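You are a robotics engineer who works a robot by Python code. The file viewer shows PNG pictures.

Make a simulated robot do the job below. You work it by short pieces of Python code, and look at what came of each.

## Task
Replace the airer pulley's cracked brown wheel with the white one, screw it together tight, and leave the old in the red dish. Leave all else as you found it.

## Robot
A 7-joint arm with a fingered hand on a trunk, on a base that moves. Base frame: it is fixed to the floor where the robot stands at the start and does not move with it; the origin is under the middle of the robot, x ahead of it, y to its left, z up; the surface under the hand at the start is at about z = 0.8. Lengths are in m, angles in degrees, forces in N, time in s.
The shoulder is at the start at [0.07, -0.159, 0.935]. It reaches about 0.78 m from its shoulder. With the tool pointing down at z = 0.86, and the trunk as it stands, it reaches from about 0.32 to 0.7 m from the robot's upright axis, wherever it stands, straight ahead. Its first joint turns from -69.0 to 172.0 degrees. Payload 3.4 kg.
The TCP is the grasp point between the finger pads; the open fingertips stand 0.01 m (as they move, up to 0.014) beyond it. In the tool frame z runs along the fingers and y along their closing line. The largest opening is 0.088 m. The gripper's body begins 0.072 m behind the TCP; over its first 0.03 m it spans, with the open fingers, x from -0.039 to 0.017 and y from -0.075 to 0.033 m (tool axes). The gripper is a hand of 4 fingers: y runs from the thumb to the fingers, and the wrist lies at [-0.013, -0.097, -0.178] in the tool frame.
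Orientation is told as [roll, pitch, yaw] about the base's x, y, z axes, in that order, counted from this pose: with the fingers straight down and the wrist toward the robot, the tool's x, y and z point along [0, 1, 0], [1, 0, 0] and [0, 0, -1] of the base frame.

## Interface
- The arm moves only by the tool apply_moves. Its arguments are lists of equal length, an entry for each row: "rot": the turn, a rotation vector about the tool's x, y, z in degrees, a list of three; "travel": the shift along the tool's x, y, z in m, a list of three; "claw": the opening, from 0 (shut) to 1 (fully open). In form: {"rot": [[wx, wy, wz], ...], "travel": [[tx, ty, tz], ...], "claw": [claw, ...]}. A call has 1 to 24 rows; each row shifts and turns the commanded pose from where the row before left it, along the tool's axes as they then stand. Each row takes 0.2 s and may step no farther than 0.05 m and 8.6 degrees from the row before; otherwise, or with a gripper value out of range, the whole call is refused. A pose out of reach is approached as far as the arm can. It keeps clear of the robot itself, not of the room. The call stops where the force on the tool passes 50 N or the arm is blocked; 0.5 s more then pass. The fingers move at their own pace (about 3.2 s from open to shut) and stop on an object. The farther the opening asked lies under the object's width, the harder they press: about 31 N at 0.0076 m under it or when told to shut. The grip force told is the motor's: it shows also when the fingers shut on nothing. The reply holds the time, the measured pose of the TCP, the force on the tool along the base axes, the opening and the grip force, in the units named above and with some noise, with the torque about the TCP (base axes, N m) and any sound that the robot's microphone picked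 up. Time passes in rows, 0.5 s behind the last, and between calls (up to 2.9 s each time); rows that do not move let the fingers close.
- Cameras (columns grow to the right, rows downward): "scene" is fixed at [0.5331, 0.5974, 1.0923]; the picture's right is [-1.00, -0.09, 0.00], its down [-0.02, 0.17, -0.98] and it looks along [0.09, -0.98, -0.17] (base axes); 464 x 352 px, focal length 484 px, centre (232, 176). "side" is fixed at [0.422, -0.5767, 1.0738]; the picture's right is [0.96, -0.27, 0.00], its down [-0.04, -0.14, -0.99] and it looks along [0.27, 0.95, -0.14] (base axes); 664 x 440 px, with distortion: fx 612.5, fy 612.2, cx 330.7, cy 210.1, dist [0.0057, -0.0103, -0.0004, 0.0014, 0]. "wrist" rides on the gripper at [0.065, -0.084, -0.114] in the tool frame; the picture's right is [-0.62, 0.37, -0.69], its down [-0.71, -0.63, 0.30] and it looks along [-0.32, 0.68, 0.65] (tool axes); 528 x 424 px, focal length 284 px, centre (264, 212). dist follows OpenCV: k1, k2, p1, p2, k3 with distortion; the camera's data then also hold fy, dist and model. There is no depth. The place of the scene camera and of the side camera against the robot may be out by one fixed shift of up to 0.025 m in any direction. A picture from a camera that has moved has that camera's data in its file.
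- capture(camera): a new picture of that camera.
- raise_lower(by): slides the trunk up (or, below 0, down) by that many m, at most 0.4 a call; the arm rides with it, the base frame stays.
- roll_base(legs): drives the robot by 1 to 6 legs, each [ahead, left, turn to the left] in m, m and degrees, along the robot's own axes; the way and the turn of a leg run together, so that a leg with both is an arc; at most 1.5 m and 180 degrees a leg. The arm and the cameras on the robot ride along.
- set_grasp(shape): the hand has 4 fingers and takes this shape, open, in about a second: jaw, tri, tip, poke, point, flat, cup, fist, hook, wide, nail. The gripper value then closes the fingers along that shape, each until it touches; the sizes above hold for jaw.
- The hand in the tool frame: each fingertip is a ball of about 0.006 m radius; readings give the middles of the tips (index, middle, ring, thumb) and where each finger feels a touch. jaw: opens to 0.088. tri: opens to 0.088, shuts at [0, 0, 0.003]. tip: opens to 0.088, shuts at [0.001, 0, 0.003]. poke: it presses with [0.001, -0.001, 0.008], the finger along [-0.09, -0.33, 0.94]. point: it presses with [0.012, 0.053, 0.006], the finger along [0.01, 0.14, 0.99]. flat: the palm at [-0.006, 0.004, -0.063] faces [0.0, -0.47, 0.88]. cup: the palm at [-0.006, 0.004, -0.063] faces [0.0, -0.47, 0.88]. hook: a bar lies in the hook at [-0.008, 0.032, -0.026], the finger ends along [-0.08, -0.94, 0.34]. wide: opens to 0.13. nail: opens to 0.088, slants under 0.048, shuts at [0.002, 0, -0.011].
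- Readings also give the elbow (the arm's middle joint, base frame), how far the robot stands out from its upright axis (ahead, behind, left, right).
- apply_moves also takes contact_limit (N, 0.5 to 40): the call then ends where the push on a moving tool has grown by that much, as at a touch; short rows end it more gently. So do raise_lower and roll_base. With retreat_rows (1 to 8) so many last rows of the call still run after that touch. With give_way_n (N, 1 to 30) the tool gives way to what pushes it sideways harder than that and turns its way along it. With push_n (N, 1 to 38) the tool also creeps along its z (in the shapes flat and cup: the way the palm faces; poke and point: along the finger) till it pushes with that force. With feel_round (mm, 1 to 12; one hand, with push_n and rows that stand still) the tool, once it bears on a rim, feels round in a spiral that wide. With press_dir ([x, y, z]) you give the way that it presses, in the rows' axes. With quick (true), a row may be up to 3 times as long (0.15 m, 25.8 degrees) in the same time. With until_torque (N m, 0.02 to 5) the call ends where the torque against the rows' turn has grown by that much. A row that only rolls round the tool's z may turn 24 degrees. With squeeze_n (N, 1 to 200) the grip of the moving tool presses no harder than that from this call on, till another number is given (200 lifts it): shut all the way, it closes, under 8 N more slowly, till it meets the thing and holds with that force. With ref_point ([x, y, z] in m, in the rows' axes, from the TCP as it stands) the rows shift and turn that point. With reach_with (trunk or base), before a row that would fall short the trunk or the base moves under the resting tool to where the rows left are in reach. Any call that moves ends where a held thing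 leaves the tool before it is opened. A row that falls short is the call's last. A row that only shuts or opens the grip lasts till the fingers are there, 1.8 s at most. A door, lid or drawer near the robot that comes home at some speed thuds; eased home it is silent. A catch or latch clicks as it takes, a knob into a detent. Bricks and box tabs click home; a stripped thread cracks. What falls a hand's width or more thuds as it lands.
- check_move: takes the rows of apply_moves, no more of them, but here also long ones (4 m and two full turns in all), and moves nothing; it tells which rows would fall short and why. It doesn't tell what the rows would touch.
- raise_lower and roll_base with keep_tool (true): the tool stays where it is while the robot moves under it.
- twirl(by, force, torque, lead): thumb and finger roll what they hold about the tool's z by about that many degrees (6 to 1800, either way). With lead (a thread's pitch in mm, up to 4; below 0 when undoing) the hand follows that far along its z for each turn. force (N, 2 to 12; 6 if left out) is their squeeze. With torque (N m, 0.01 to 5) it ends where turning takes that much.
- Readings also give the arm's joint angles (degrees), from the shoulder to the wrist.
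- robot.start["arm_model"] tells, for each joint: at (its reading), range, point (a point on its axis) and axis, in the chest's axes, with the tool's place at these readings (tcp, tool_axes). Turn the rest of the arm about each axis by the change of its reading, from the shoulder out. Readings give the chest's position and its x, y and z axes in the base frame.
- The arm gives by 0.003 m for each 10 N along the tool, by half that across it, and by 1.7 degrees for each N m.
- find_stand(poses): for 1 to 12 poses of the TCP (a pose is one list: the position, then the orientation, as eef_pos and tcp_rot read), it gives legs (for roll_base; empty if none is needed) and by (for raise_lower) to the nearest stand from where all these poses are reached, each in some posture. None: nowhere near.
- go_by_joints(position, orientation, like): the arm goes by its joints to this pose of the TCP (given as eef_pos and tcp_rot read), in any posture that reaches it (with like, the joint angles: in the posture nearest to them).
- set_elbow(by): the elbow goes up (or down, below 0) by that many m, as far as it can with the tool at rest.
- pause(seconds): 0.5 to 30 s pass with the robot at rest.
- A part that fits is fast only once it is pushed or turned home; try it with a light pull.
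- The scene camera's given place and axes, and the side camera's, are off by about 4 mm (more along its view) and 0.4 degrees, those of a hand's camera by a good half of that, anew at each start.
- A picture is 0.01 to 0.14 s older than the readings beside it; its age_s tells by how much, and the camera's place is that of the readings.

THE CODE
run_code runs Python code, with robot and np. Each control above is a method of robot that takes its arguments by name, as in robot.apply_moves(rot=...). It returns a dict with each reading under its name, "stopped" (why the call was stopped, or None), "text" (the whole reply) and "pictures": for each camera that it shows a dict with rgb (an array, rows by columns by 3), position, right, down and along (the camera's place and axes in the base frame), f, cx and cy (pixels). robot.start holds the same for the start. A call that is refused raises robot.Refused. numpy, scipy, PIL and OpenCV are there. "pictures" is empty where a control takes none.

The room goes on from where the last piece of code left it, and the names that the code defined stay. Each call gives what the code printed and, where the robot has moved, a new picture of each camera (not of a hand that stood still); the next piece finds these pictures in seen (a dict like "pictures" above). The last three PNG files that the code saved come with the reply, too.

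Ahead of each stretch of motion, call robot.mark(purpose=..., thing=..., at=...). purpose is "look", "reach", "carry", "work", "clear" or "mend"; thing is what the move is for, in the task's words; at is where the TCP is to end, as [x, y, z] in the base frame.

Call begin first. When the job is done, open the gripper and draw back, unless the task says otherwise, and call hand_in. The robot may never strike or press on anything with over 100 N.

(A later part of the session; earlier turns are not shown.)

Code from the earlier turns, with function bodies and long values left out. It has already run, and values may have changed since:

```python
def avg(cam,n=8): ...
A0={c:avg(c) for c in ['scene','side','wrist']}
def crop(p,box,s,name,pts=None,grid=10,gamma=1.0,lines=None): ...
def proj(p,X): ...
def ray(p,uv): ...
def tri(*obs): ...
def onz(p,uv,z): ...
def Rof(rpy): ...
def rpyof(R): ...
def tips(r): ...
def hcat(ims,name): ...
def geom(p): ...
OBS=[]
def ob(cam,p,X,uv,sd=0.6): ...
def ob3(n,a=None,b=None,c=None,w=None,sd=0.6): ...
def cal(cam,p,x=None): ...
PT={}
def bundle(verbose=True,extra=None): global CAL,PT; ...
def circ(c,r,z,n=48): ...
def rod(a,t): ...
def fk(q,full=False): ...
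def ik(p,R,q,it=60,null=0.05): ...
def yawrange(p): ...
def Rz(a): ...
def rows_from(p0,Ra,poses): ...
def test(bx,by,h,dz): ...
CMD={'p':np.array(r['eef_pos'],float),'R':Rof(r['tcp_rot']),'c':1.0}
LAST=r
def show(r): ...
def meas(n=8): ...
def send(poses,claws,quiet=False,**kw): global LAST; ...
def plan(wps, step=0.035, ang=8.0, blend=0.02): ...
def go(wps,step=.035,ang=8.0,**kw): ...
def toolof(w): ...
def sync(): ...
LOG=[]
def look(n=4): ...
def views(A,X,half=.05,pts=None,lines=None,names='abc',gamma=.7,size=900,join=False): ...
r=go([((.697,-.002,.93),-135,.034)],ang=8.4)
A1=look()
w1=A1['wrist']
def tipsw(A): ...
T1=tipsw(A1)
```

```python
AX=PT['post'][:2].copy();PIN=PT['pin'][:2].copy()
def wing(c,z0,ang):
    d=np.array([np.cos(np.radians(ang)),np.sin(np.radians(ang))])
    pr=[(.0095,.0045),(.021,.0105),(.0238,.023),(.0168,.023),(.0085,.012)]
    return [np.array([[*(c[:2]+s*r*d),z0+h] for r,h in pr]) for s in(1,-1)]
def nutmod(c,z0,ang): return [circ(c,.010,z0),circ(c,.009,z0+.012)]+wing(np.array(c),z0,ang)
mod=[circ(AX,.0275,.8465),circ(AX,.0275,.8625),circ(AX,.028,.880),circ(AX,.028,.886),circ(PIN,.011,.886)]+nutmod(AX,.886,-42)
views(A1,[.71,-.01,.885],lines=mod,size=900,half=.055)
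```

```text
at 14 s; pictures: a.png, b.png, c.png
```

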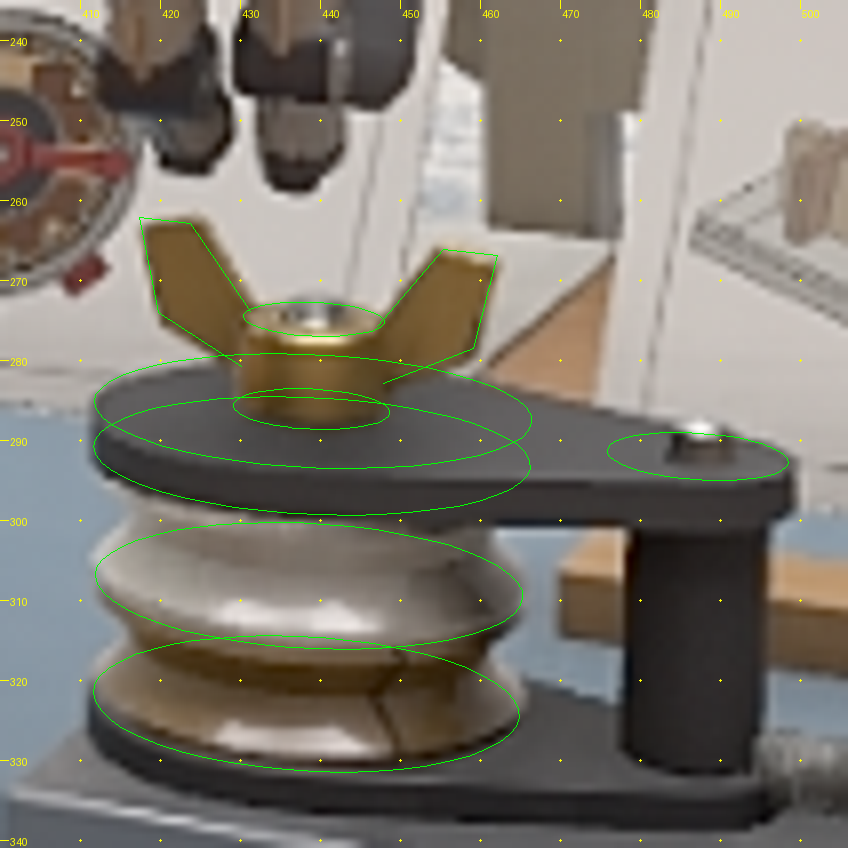

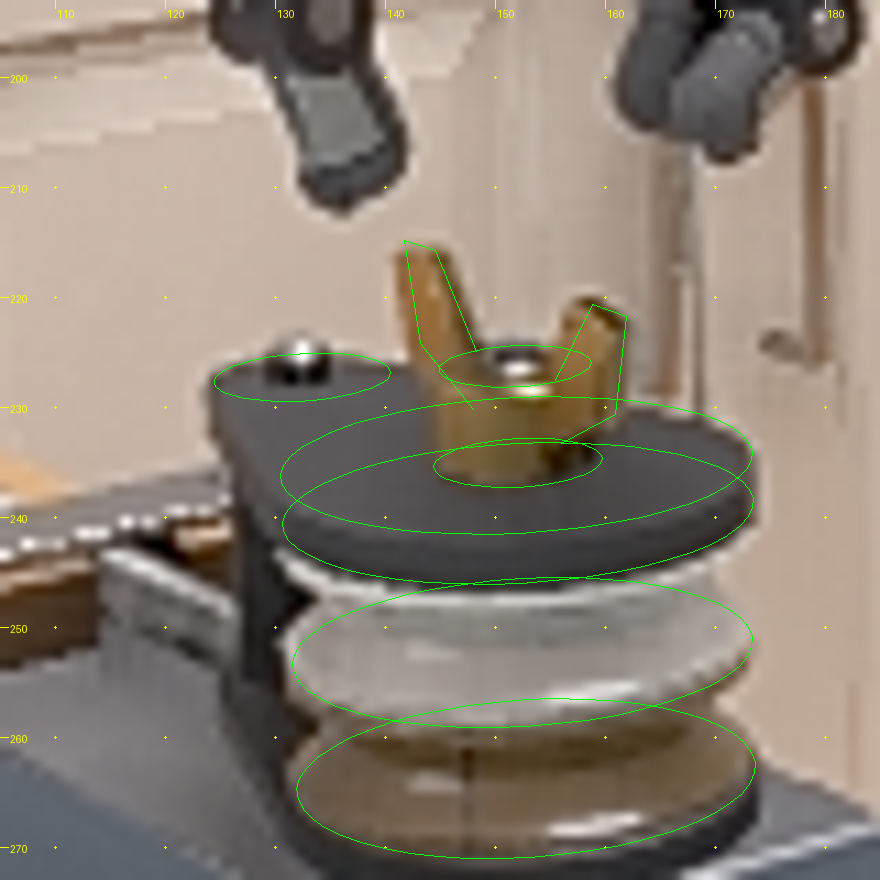

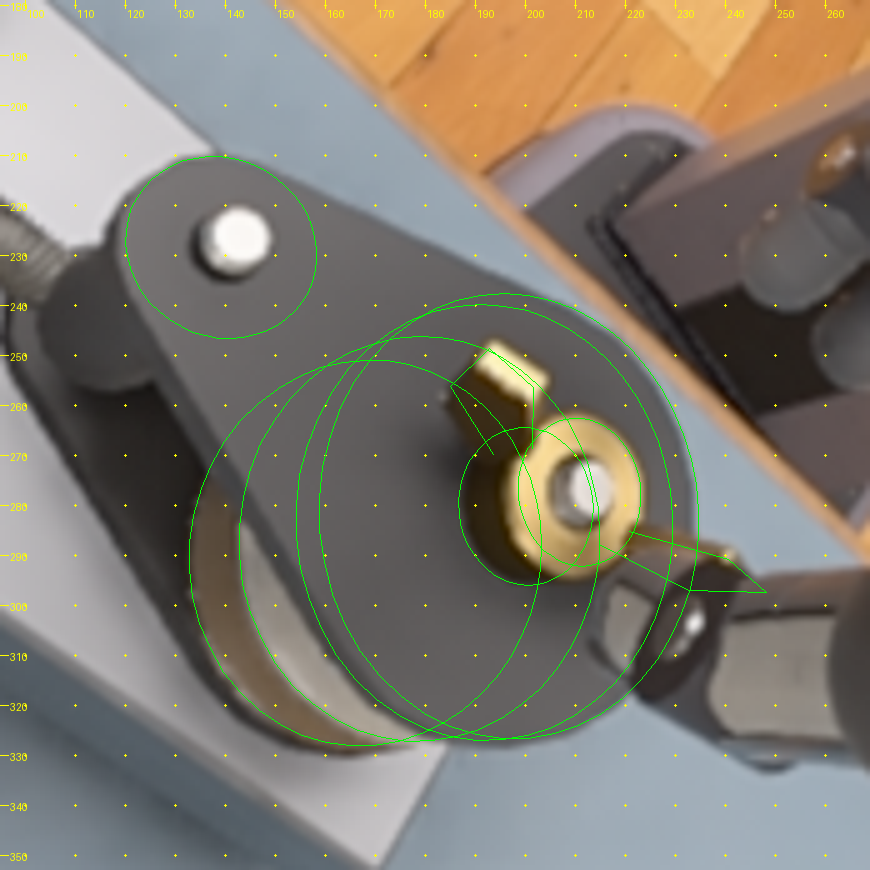

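```python
sync()
r=go([((*AX,.8960),-132,.030)],step=.01,contact_limit=6)
def grip(c,n=1,**kw): return send([(CMD['p'],CMD['R'])]*n,[c/.088]*n,**kw)
if not r['stopped']:
    r=grip(0,n=2)
A2=look()
views(A2,[*AX,.9],pts=tipsw(A2)[[0,1,3]],size=560,half=.04,join=True)
```

```text
t=16.2; stopped=None; eef_pos=[0.6986, 0.0015, 0.8967]; tcp_rot=[0.0, 0.2, -132.1]; wrist_force=[0.0, 0.4, 0.5]; torque=[0.01, 0.0, 0.02]; finger_gap=0.0281; gripper_force=0.1; fingertips=[[0.0069, 0.0215, 0.0041], [-0.0088, 0.0214, 0.0045], [-0.021, -0.0058, -0.0461], [-0.0002, -0.0221, 0.0033]]; joint angles=[117.3, 22.0, 31.0, 65.3, 140.8, 100.9, 4.5]; joints allow a turn about the tool's z of=[180.0, -180.0]
t=18.2; stopped=None; eef_pos=[0.6969, 0.0027, 0.8979]; tcp_rot=[-0.2, -0.1, -132.1]; wrist_force=[-3.5, 1.2, 0.8]; torque=[-0.08, 0.09, 0.01]; finger_gap=0.006; gripper_force=31.4; fingertips=[[0.0085, 0.0096, 0.0038], [-0.0102, 0.0053, 0.0008], [-0.0209, -0.0055, -0.0528], [-0.0011, -0.0132, 0.0015]]; joint angles=[117.1, 21.8, 31.0, 64.9, 141.0, 101.2, 4.5]; mean force=[-1.47, -0.19, 0.48]; touch=[[0.0084, 0.0063, 0.0049], [-0.0054, 0.0018, 0.0058], None, [-0.0001, -0.01, 0.0025]]; joints allow a turn about the tool's z of=[180.0, -180.0]
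cmd [ 0.6988 -0.0003  0.896 ] [   0.    0. -132.] cam-tool [0.6971 0.0022 0.8977] [  -0.09   -0.14 -132.14] eef [0.6969, 0.0027, 0.8979]
at 18 s; pictures: scene, wrist, side, a.png
```

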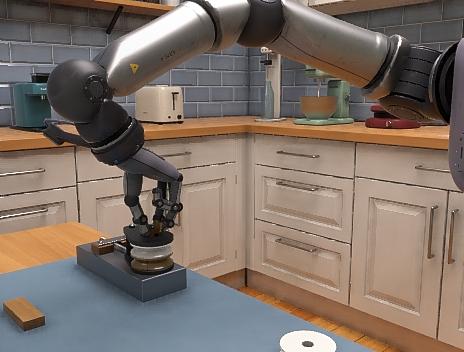

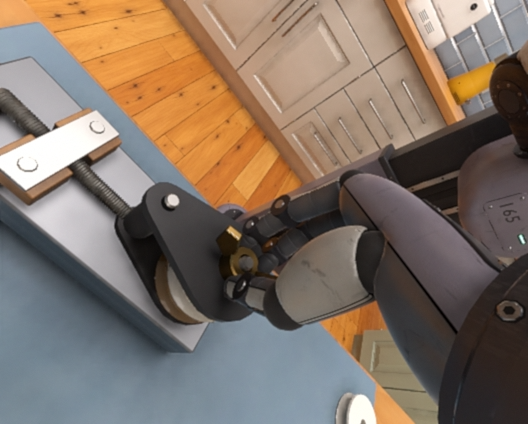

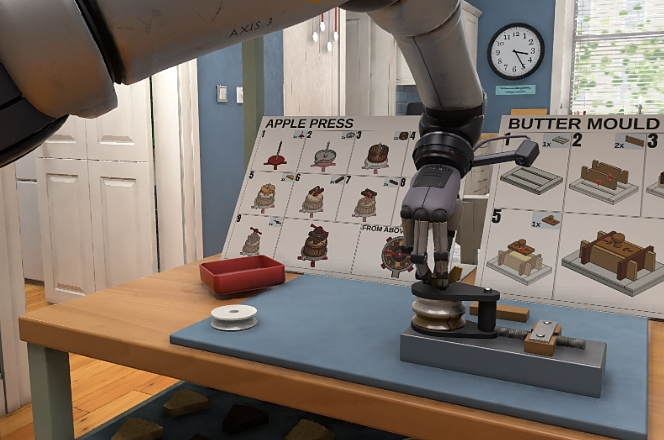

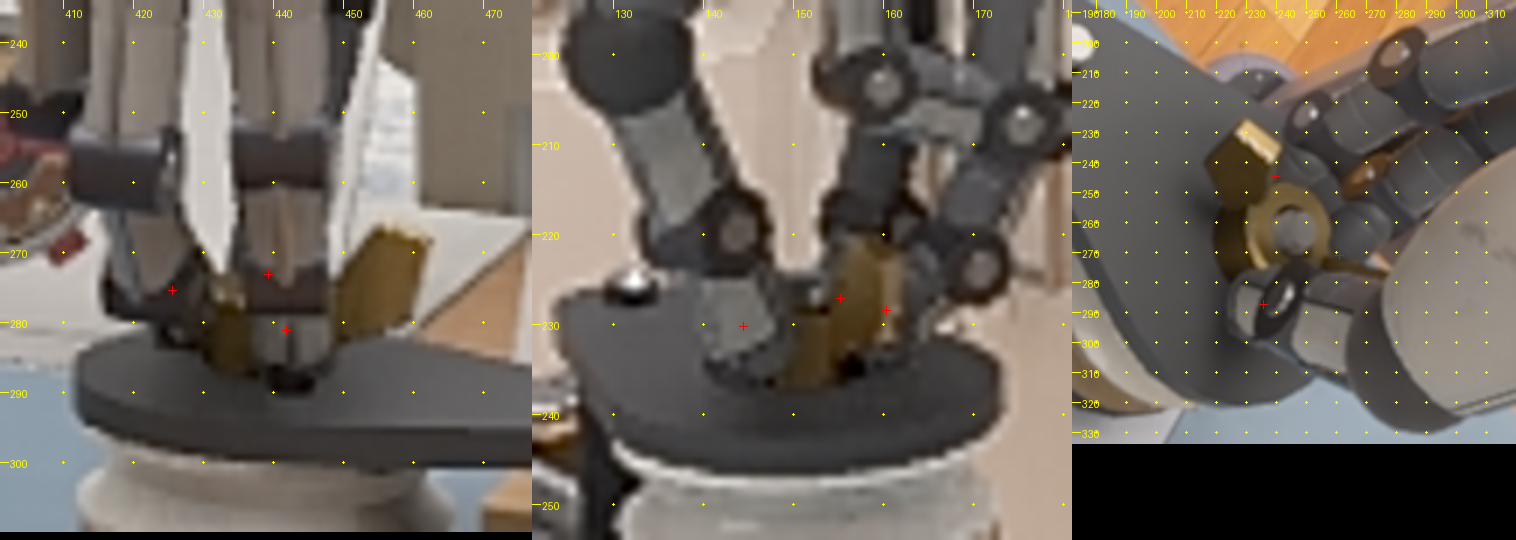

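```python
w=cal('wrist',A2['wrist'])
crop(w,(140,170,320,370),5,'a.png',pts=proj(w,[PT[k] for k in['post','pin','b2t','wingR']]),gamma=.6,lines=[proj(w,l) for l in nutmod(AX,.8853,-42)])
views(A2,[*AX,.9],size=900,half=.03,names='bcd',gamma=.55)
import os;os.remove('d.png')
```

```text
at 18 s; pictures: a.png, b.png, c.png
```

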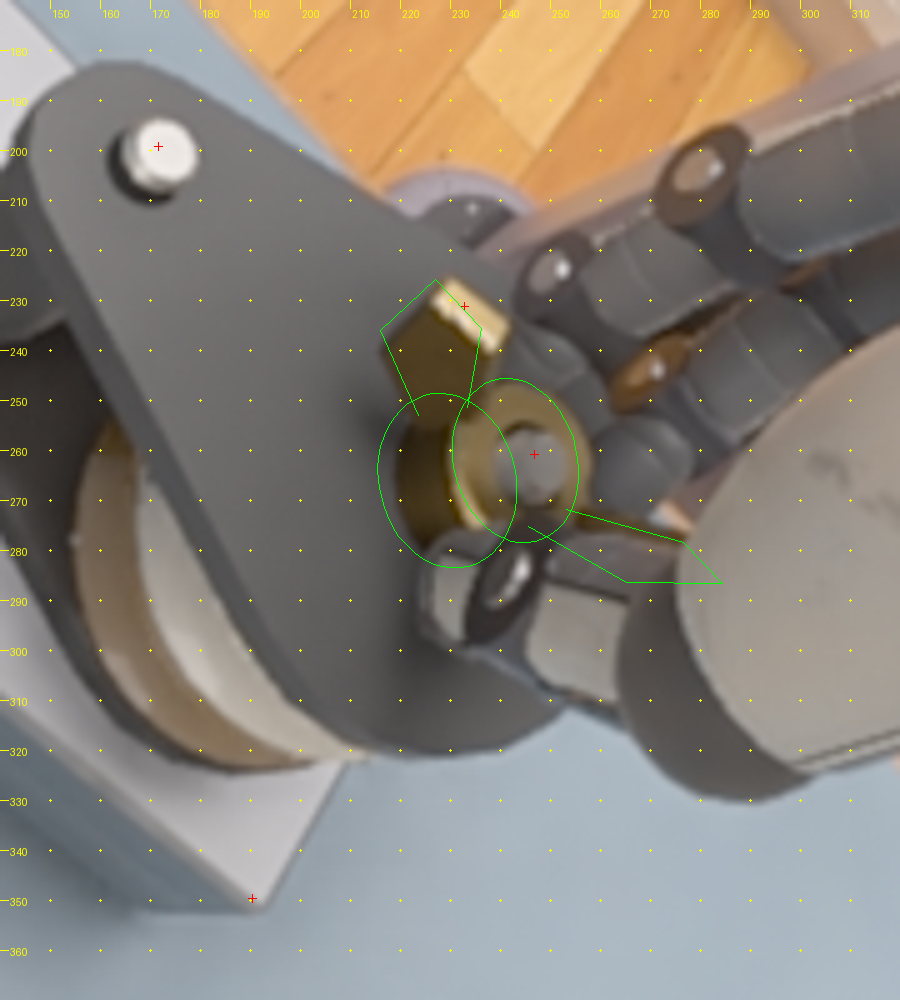

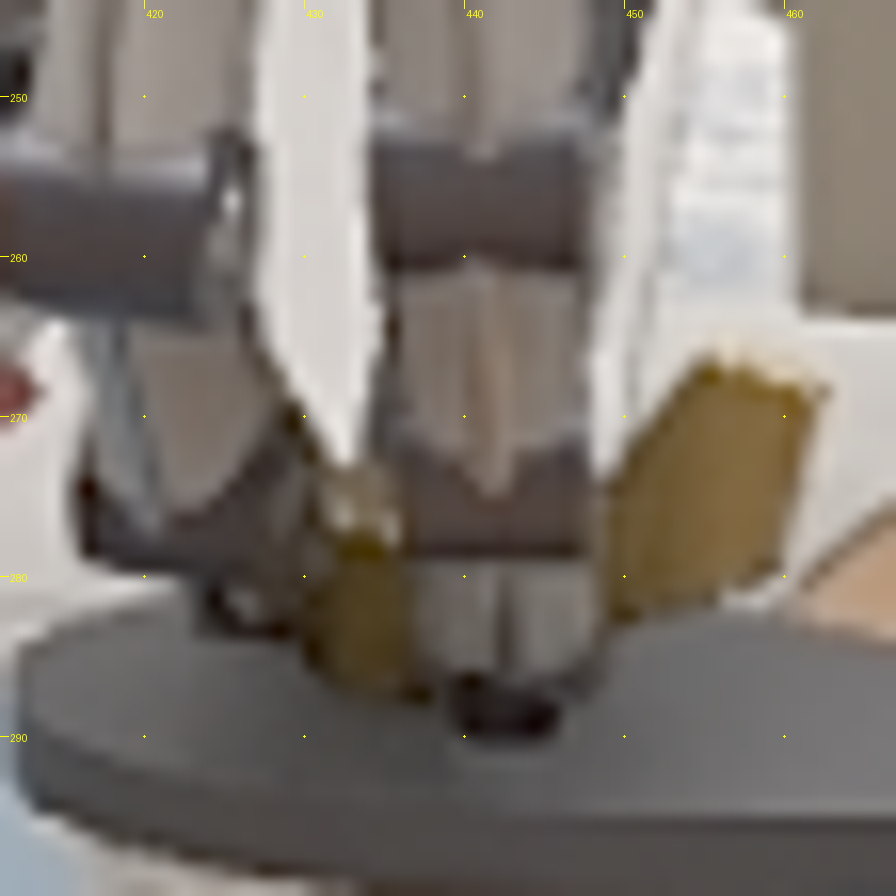

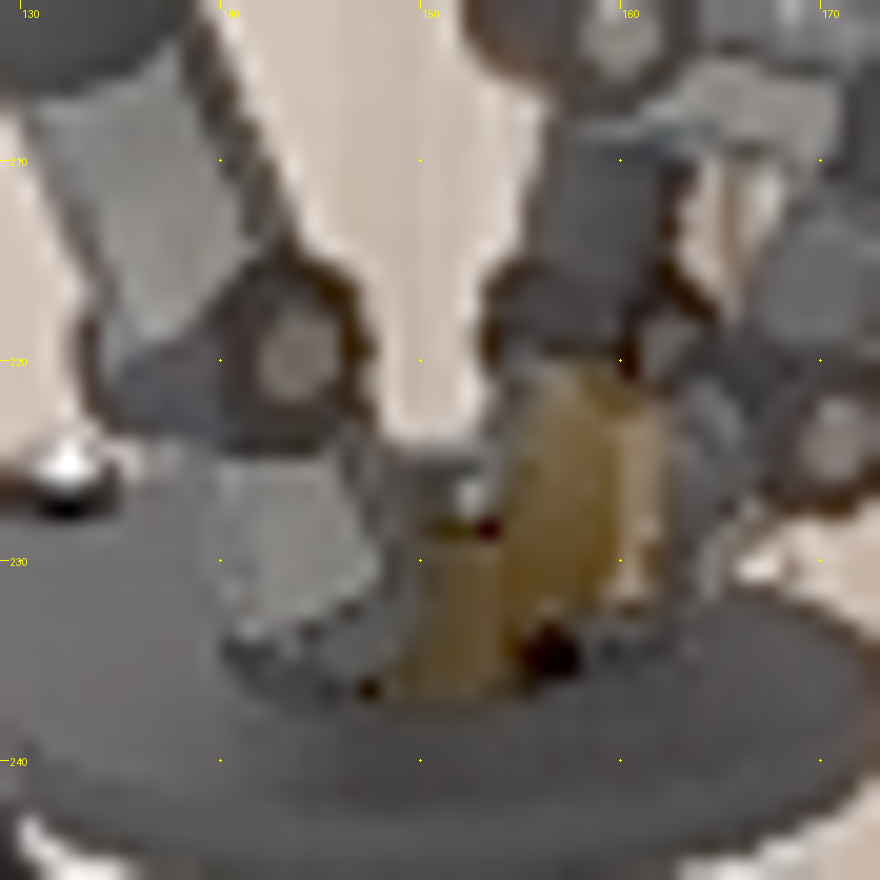

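```python
robot.mark(purpose="work",thing="unscrew the pulley's wing nut",at=[*AX,.897])
r=go([((*AX,.8962),-102,0)],ang=7.5,until_torque=1.0)
A3=look()
w=cal('wrist',A3['wrist'])
views(A3,[*AX,.9],lines=nutmod(AX,.8853,-12),pts=[PT['post'],PT['pin']],size=560,half=.05,join=True)
```

```text
t=20.1; stopped=None; eef_pos=[0.6951, 0.0004, 0.897]; tcp_rot=[-0.1, -0.5, -102.5]; wrist_force=[-5.3, 2.0, 2.1]; torque=[-0.08, 0.0, -0.17]; finger_gap=0.004; gripper_force=30.7; fingertips=[[0.0061, 0.0126, 0.0052], [-0.0076, 0.0002, 0.0], [-0.0213, -0.0037, -0.055], [0.0064, -0.0127, 0.0021]]; joint angles=[121.9, 20.2, 30.6, 76.8, 127.2, 95.8, -13.9]; touch=[[0.007, 0.0096, 0.0047], [-0.0039, 0.0018, 0.0], None, [0.0046, -0.0097, 0.0016]]; joints allow a turn about the tool's z of=[210.0, -150.0]
cmd [ 0.6988 -0.0003  0.8962] [   0.    0. -102.] cam-tool [0.6956 0.0015 0.8969] [  -0.04   -0.46 -102.5 ] eef [0.6951, 0.0004, 0.897]
at 20 s; pictures: scene, wrist, side, a.png
```

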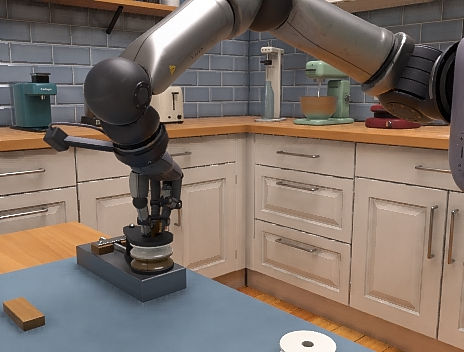

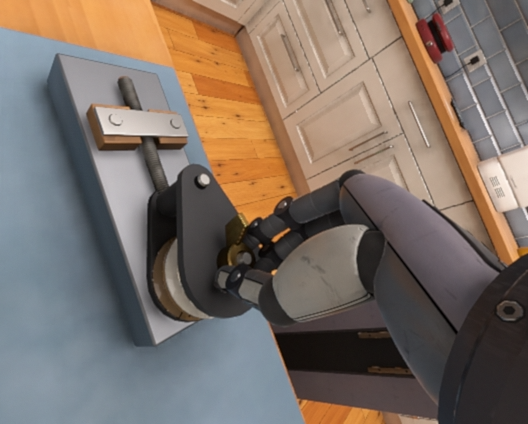

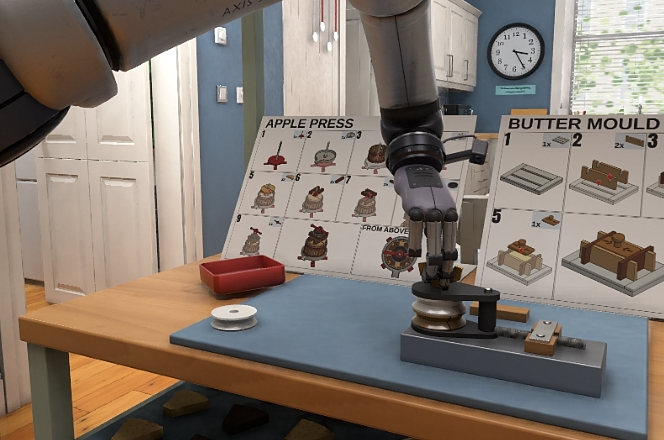

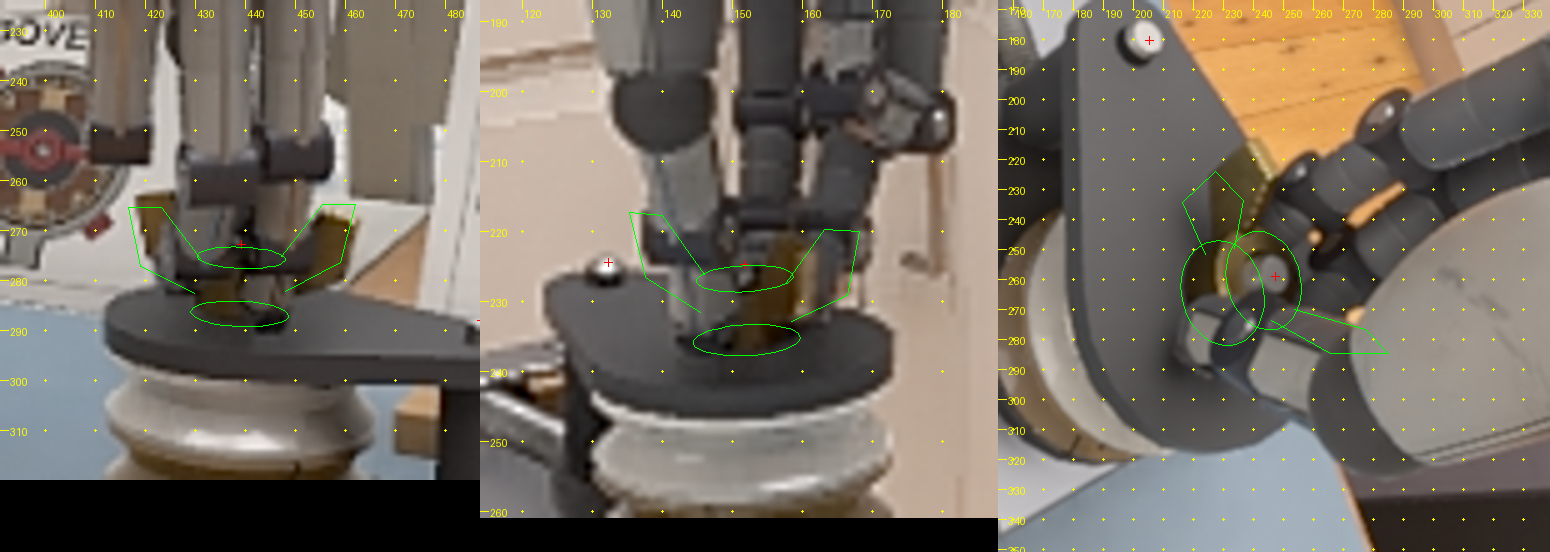

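```python
r=go([((AX[0]+.001,AX[1],.8962),-77,0)],ang=7.5,until_torque=.8)
A4=look()
views(A4,[*AX,.9],lines=nutmod(AX,.8853,-42),pts=[PT['post'],PT['pin']],size=560,half=.05,join=True)
```

```text
t=21.6; stopped=None; eef_pos=[0.6954, 0.0015, 0.898]; tcp_rot=[-0.3, -0.3, -77.5]; wrist_force=[-6.4, 2.7, 1.7]; torque=[-0.13, 0.04, -0.18]; finger_gap=0.0041; gripper_force=31.2; fingertips=[[0.008, 0.0114, 0.005], [-0.0075, 0.0012, 0.0007], [-0.0213, -0.0037, -0.055], [0.0051, -0.0105, 0.0023]]; joint angles=[126.8, 21.8, 30.8, 89.0, 114.2, 88.5, -26.9]; touch=[[0.0073, 0.0111, 0.0047], [-0.0052, 0.0026, 0.0028], None, [0.0037, -0.008, 0.0015]]; joints allow a turn about the tool's z of=[240.0, -120.0]
cmd [ 0.6998 -0.0003  0.8962] [  0.   0. -77.] cam-tool [0.696  0.0005 0.8967] [ -0.34  -0.31 -77.56] eef [0.6954, 0.0015, 0.898]
at 22 s; pictures: scene, wrist, side, a.png
```

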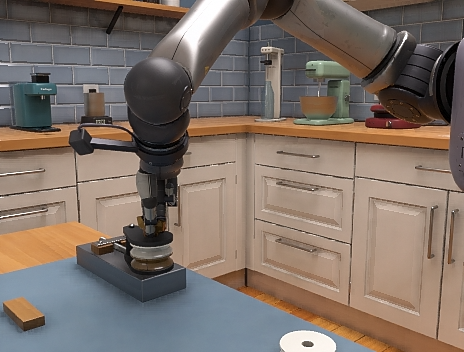

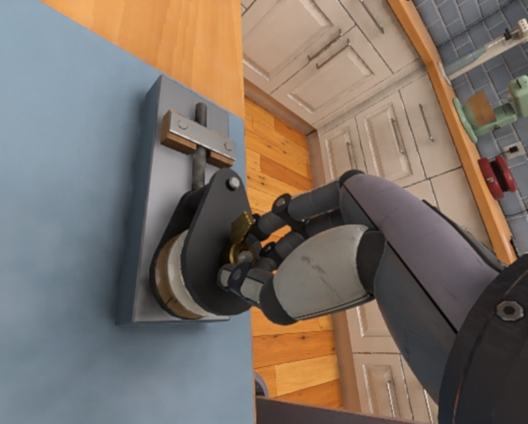

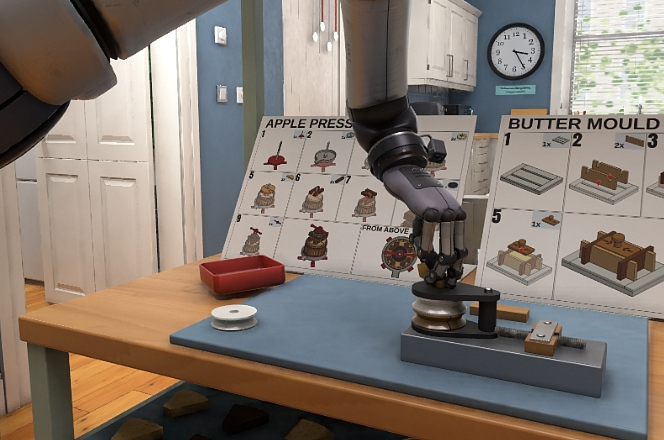

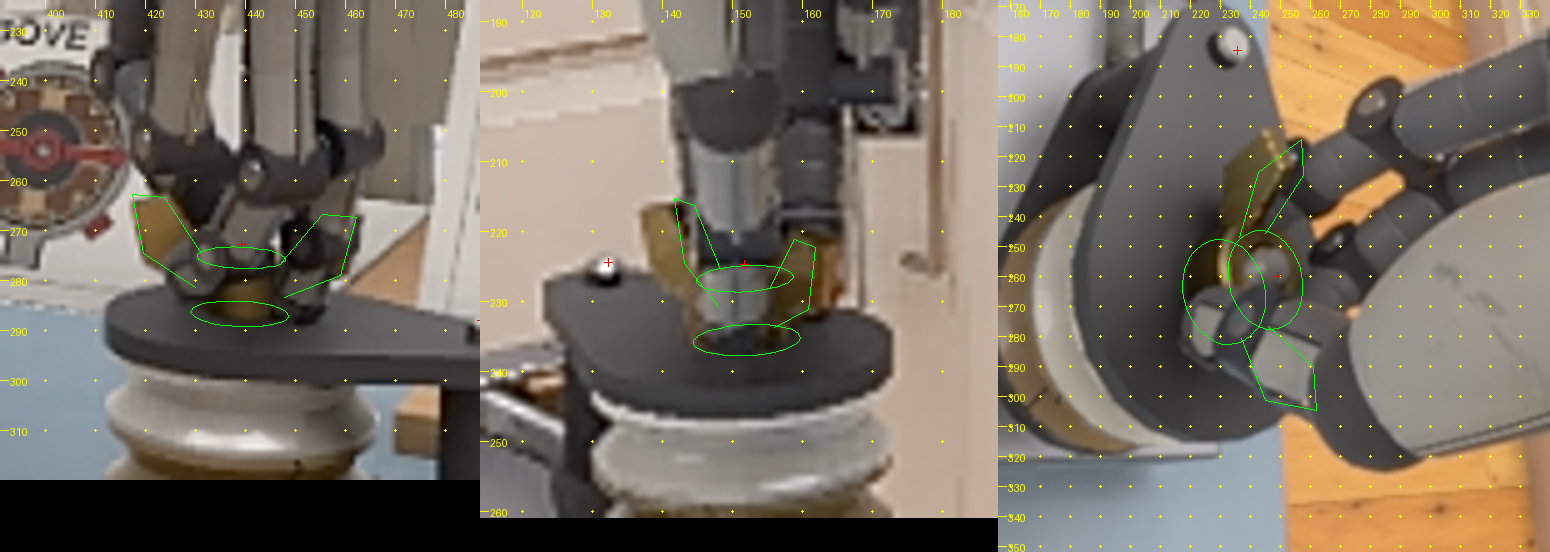

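```python
r=go([((AX[0]-.0005,AX[1],.8968),48,0)],ang=8.5,until_torque=.8)
A5=look()
views(A5,[*AX,.9],lines=nutmod(AX,.8853,138),pts=[PT['post'],PT['pin']],size=560,half=.05,join=True)
```

```text
t=25.5; stopped=None; eef_pos=[0.6975, 0.0067, 0.8976]; tcp_rot=[0.4, -0.6, 47.9]; wrist_force=[1.5, 13.8, -0.9]; torque=[0.27, -0.03, -0.03]; finger_gap=0.0; gripper_force=30.6; fingertips=[[0.0055, -0.0047, 0.0006], [-0.0047, 0.0081, 0.0053], [-0.0213, -0.0037, -0.055], [-0.0152, 0.0056, -0.006]]; joint angles=[152.7, 46.2, 7.6, 118.5, 80.4, 19.3, -128.6]; touch=[[0.0032, -0.0034, 0.0006], [-0.007, 0.0065, 0.0059], None, [-0.0134, 0.0024, -0.0037]]; joints allow a turn about the tool's z of=[360.0, 0.0]
cmd [ 0.6983 -0.0003  0.8968] [ 0.  0. 48.] cam-tool [0.6972 0.0064 0.8973] [ 0.39 -0.67 48.09] eef [0.6975, 0.0067, 0.8976]
at 26 s; pictures: scene, wrist, side, a.png
```

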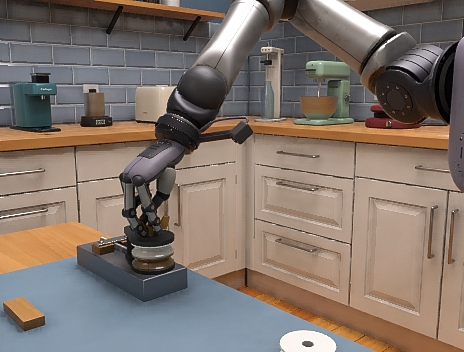

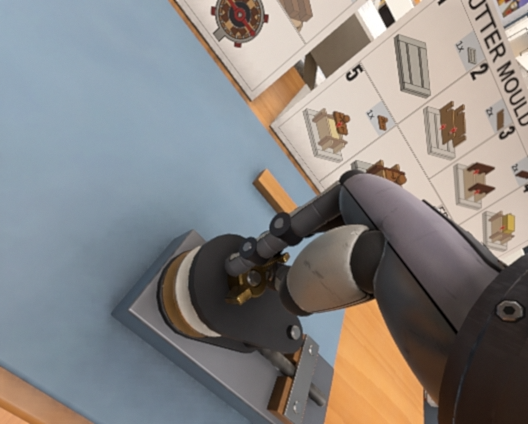

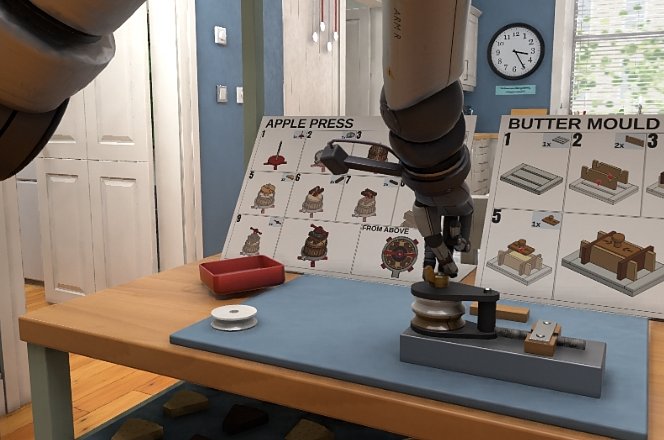

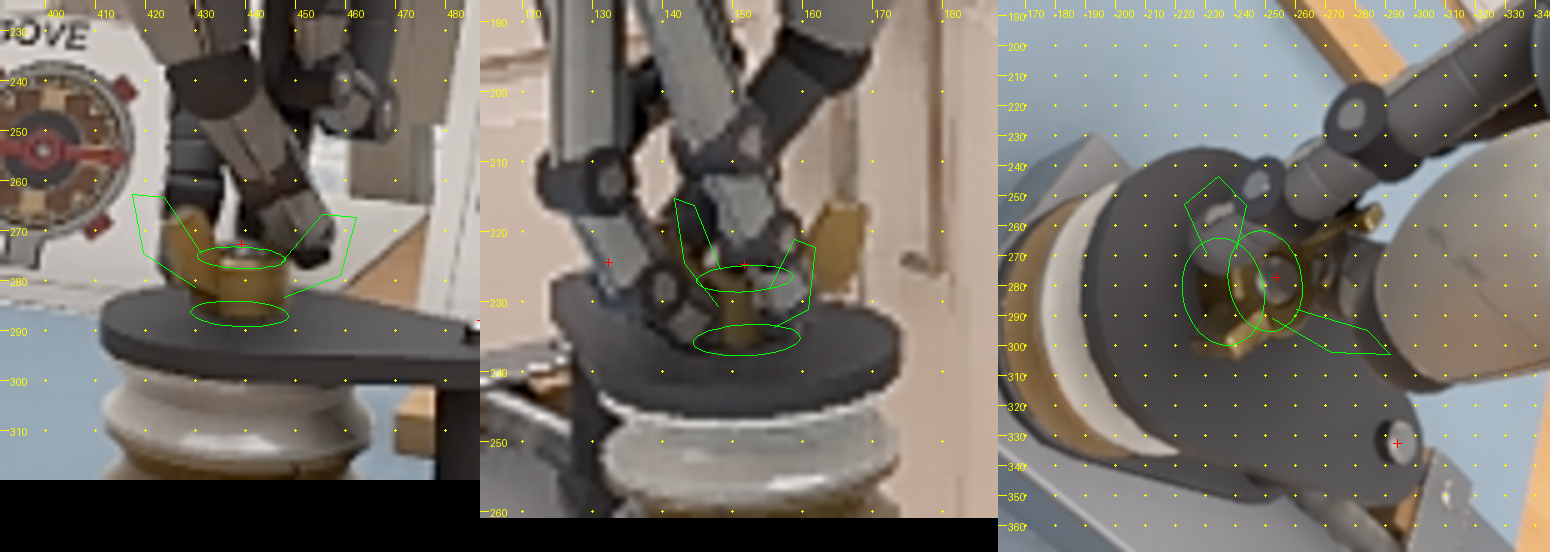

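```python
robot.mark(purpose="mend",thing="free the fingers from the wing nut",at=[*AX,.9])
r=send([(CMD['p']+[0,0,.0008*k],CMD['R']) for k in range(1,7)]+[(CMD['p']+[0,0,.0048],CMD['R'])],[.05/.088]*7)
A6=look()
views(A6,[*AX,.9],lines=nutmod(AX,.8857,40),pts=np.vstack([PT['post'],PT['pin'],tipsw(A6)]),size=560,half=.05,join=True)
```

```text
t=29.1; stopped=None; eef_pos=[0.697, -0.0004, 0.9021]; tcp_rot=[0.0, 0.1, 47.8]; wrist_force=[0.3, 0.2, -0.2]; torque=[0.02, 0.0, -0.03]; finger_gap=0.05; gripper_force=0.1; fingertips=[[0.0065, 0.0323, 0.0028], [-0.0077, 0.0312, 0.004], [-0.0205, -0.0066, -0.0468], [-0.0001, -0.0319, 0.0021]]; joint angles=[153.9, 45.7, 6.9, 118.6, 83.6, 19.8, -131.3]; joints allow a turn about the tool's z of=[0.0, 0.0]
cmd [ 0.6983 -0.0003  0.9016] [ 0.  0. 48.] cam-tool [ 0.6977 -0.0015  0.9018] [ 0.12 -0.1  47.77] eef [0.697, -0.0004, 0.9021]
at 29 s; pictures: scene, wrist, side, a.png
```

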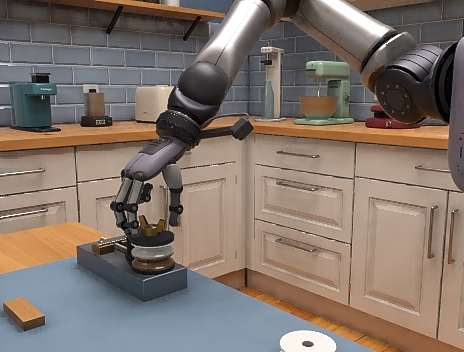

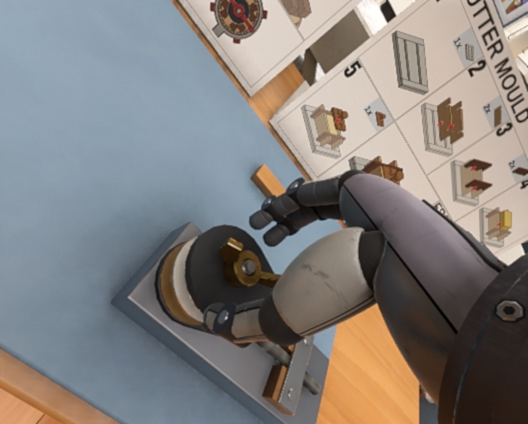

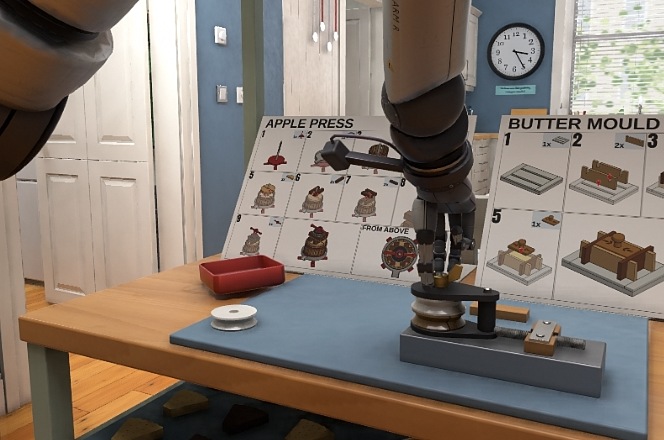

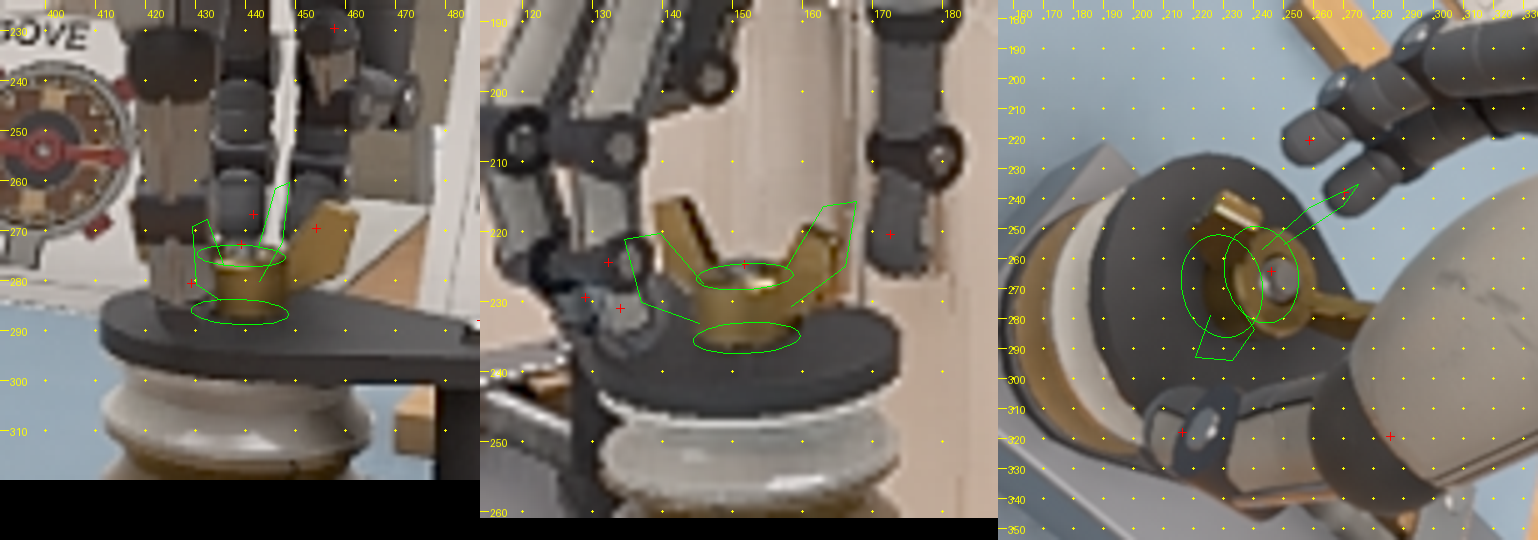

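```python
TH=np.array([-.0001,-.0319,.0021])
def thumb_pose(a,rad,z,yaw=48):
    R=Rof([0,0,yaw]);return np.array([AX[0]+OFF[0]+rad*np.cos(np.radians(a)),AX[1]+OFF[1]+rad*np.sin(np.radians(a)),z])-R@TH,R
OFF=np.array([.0008,.0006])
def spin(a0,a1,z0,z1,r0=.019,rad=.019,da=24,yaw=48,**kw):
    n=int(np.ceil(abs(a1-a0)/da));ps=[]
    for k in range(1,n+1):
        u=k/n;ps.append(thumb_pose(a0+u*(a1-a0),rad+(r0-rad)*max(0,1-k/2.5),z0+u*(z1-z0),yaw))
    for i in range(0,n,24):
        r=send(ps[i:i+24],[.05/.088]*len(ps[i:i+24]),**kw)
        if r['stopped']:break
    return r
robot.mark(purpose="work",thing="unscrew the pulley's wing nut",at=thumb_pose(653,.019,.902)[0].tolist())
r=spin(228,653,.8995,.902,r0=.032)
A7=look()
views(A7,[*AX,.9],lines=nutmod(AX,.8883,-42),pts=np.vstack([PT['post'],PT['pin'],tipsw(A7)]),size=800,half=.04)
```

```text
t=33.2; stopped=None; eef_pos=[0.7268, 0.0055, 0.9032]; tcp_rot=[0.1, 0.0, 47.7]; wrist_force=[-1.8, -0.9, 0.3]; torque=[0.0, 0.04, -0.03]; finger_gap=0.0522; gripper_force=0.1; fingertips=[[0.0065, 0.0323, 0.0028], [-0.0077, 0.0312, 0.004], [-0.0205, -0.0066, -0.0468], [-0.0023, -0.0345, 0.0026]]; joint angles=[149.0, 44.5, 9.7, 110.8, 96.1, 18.9, -143.9]; touch=[None, None, None, [-0.0028, -0.0283, 0.0018]]; joints allow a turn about the tool's z of=[0.0, 0.0]
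cmd [0.7283 0.0066 0.9041] [ 0.  0. 48.] cam-tool [0.7273 0.0071 0.9032] [ 0.16 -0.1  47.8 ] eef [0.7268, 0.0055, 0.9032]
at 34 s; pictures: scene, wrist, side, a.png, b.png, c.png
```

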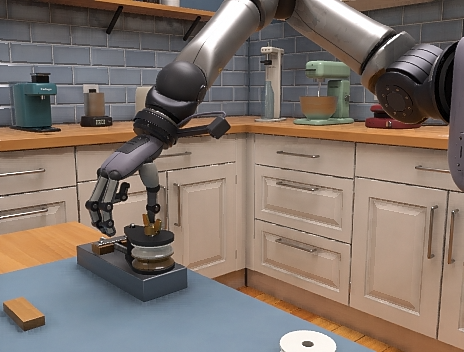

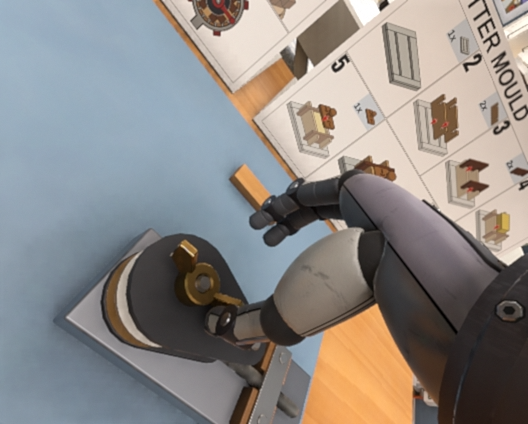

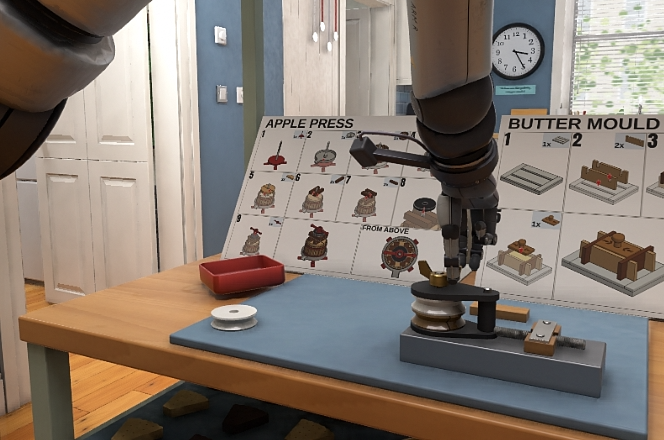

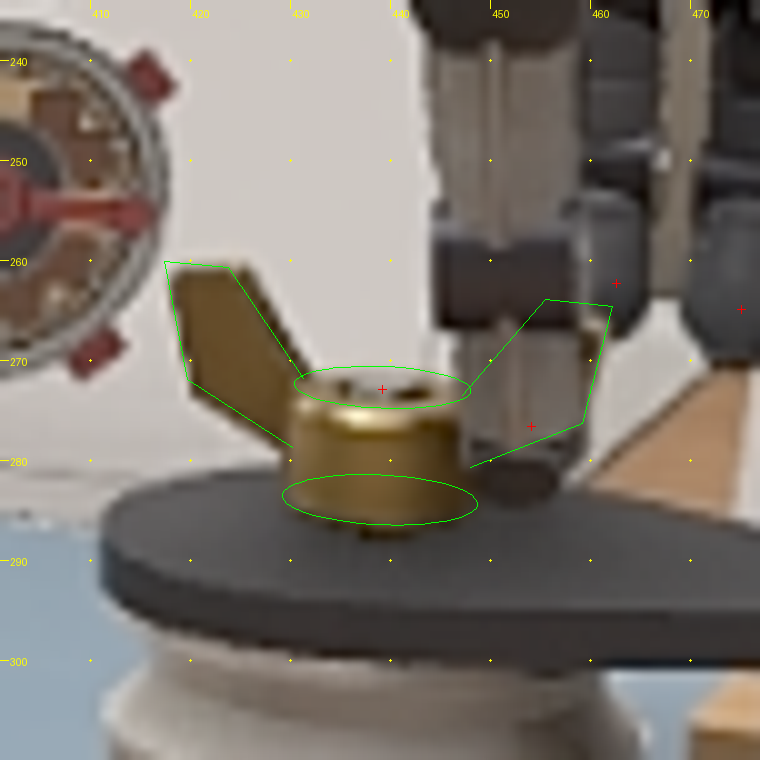

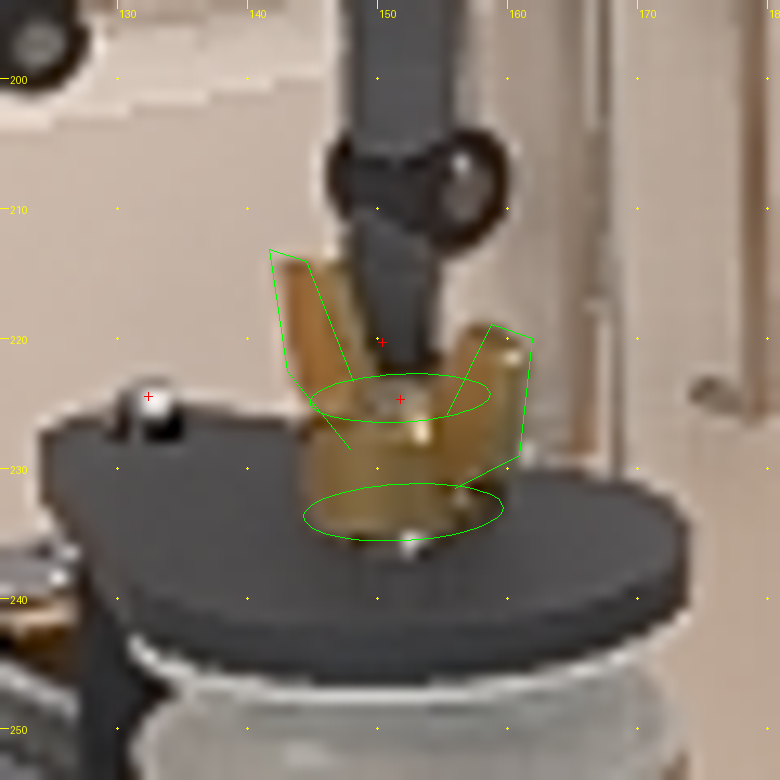

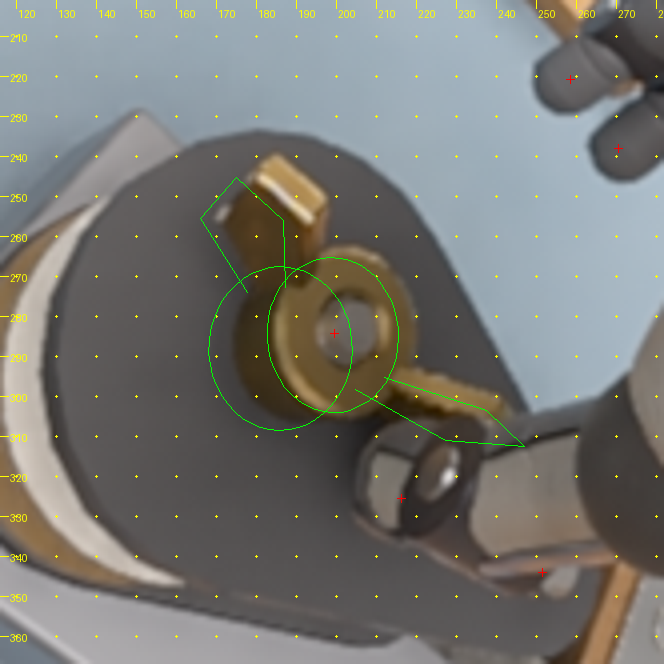

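```python
def wingtop(p=None):
    p=p or robot.capture(camera='side')['pictures']['side']
    b=np.array(p['rgb']).astype(float)[240:272,421:424,2].mean(1)
    th=(b[:5].mean()+30)/2;i=np.argmax(b<th)
    return 240+i-1+(b[i-1]-th)/(b[i-1]-b[i])+.5
V0=wingtop(A0['side']);print(V0,wingtop(A7['side']))
def rise(p=None): return (V0-wingtop(p))*.00108
def defl(r): return np.array(r['fingertips'][3])-TH
turns=1.5
for k in range(2):
    h=rise()
    r=spin(293,653,.8995+h,.8995+h+.00125,da=26,quiet=True);turns+=1
    h2=rise();print(turns,'rise',round(h2,5),'defl',defl(r),r['wrist_force'],r['stopped'],r.get('sound'))
    if h2-h<.0006 or np.linalg.norm(defl(r))<.0012 or r['stopped']:break
A8=look()
views(A8,[*AX,.9],size=560,half=.04,join=True)
```

```text
262.32218543046355 260.6110476190476
2.5 rise 0.00334 defl [-0.0022 -0.0026  0.0005] [-1.9, -0.2, 0.3] None None
3.5 rise 0.00456 defl [-0.0008 -0.003  -0.0003] [-1.7, -1.1, -0.7] None None
cmd [0.7283 0.0066 0.9059] [ 0.  0. 48.] cam-tool [0.7275 0.0052 0.905 ] [ 0.03 -0.17 47.78] eef [0.727, 0.0067, 0.9057]
at 42 s; pictures: scene, wrist, side, a.png
```

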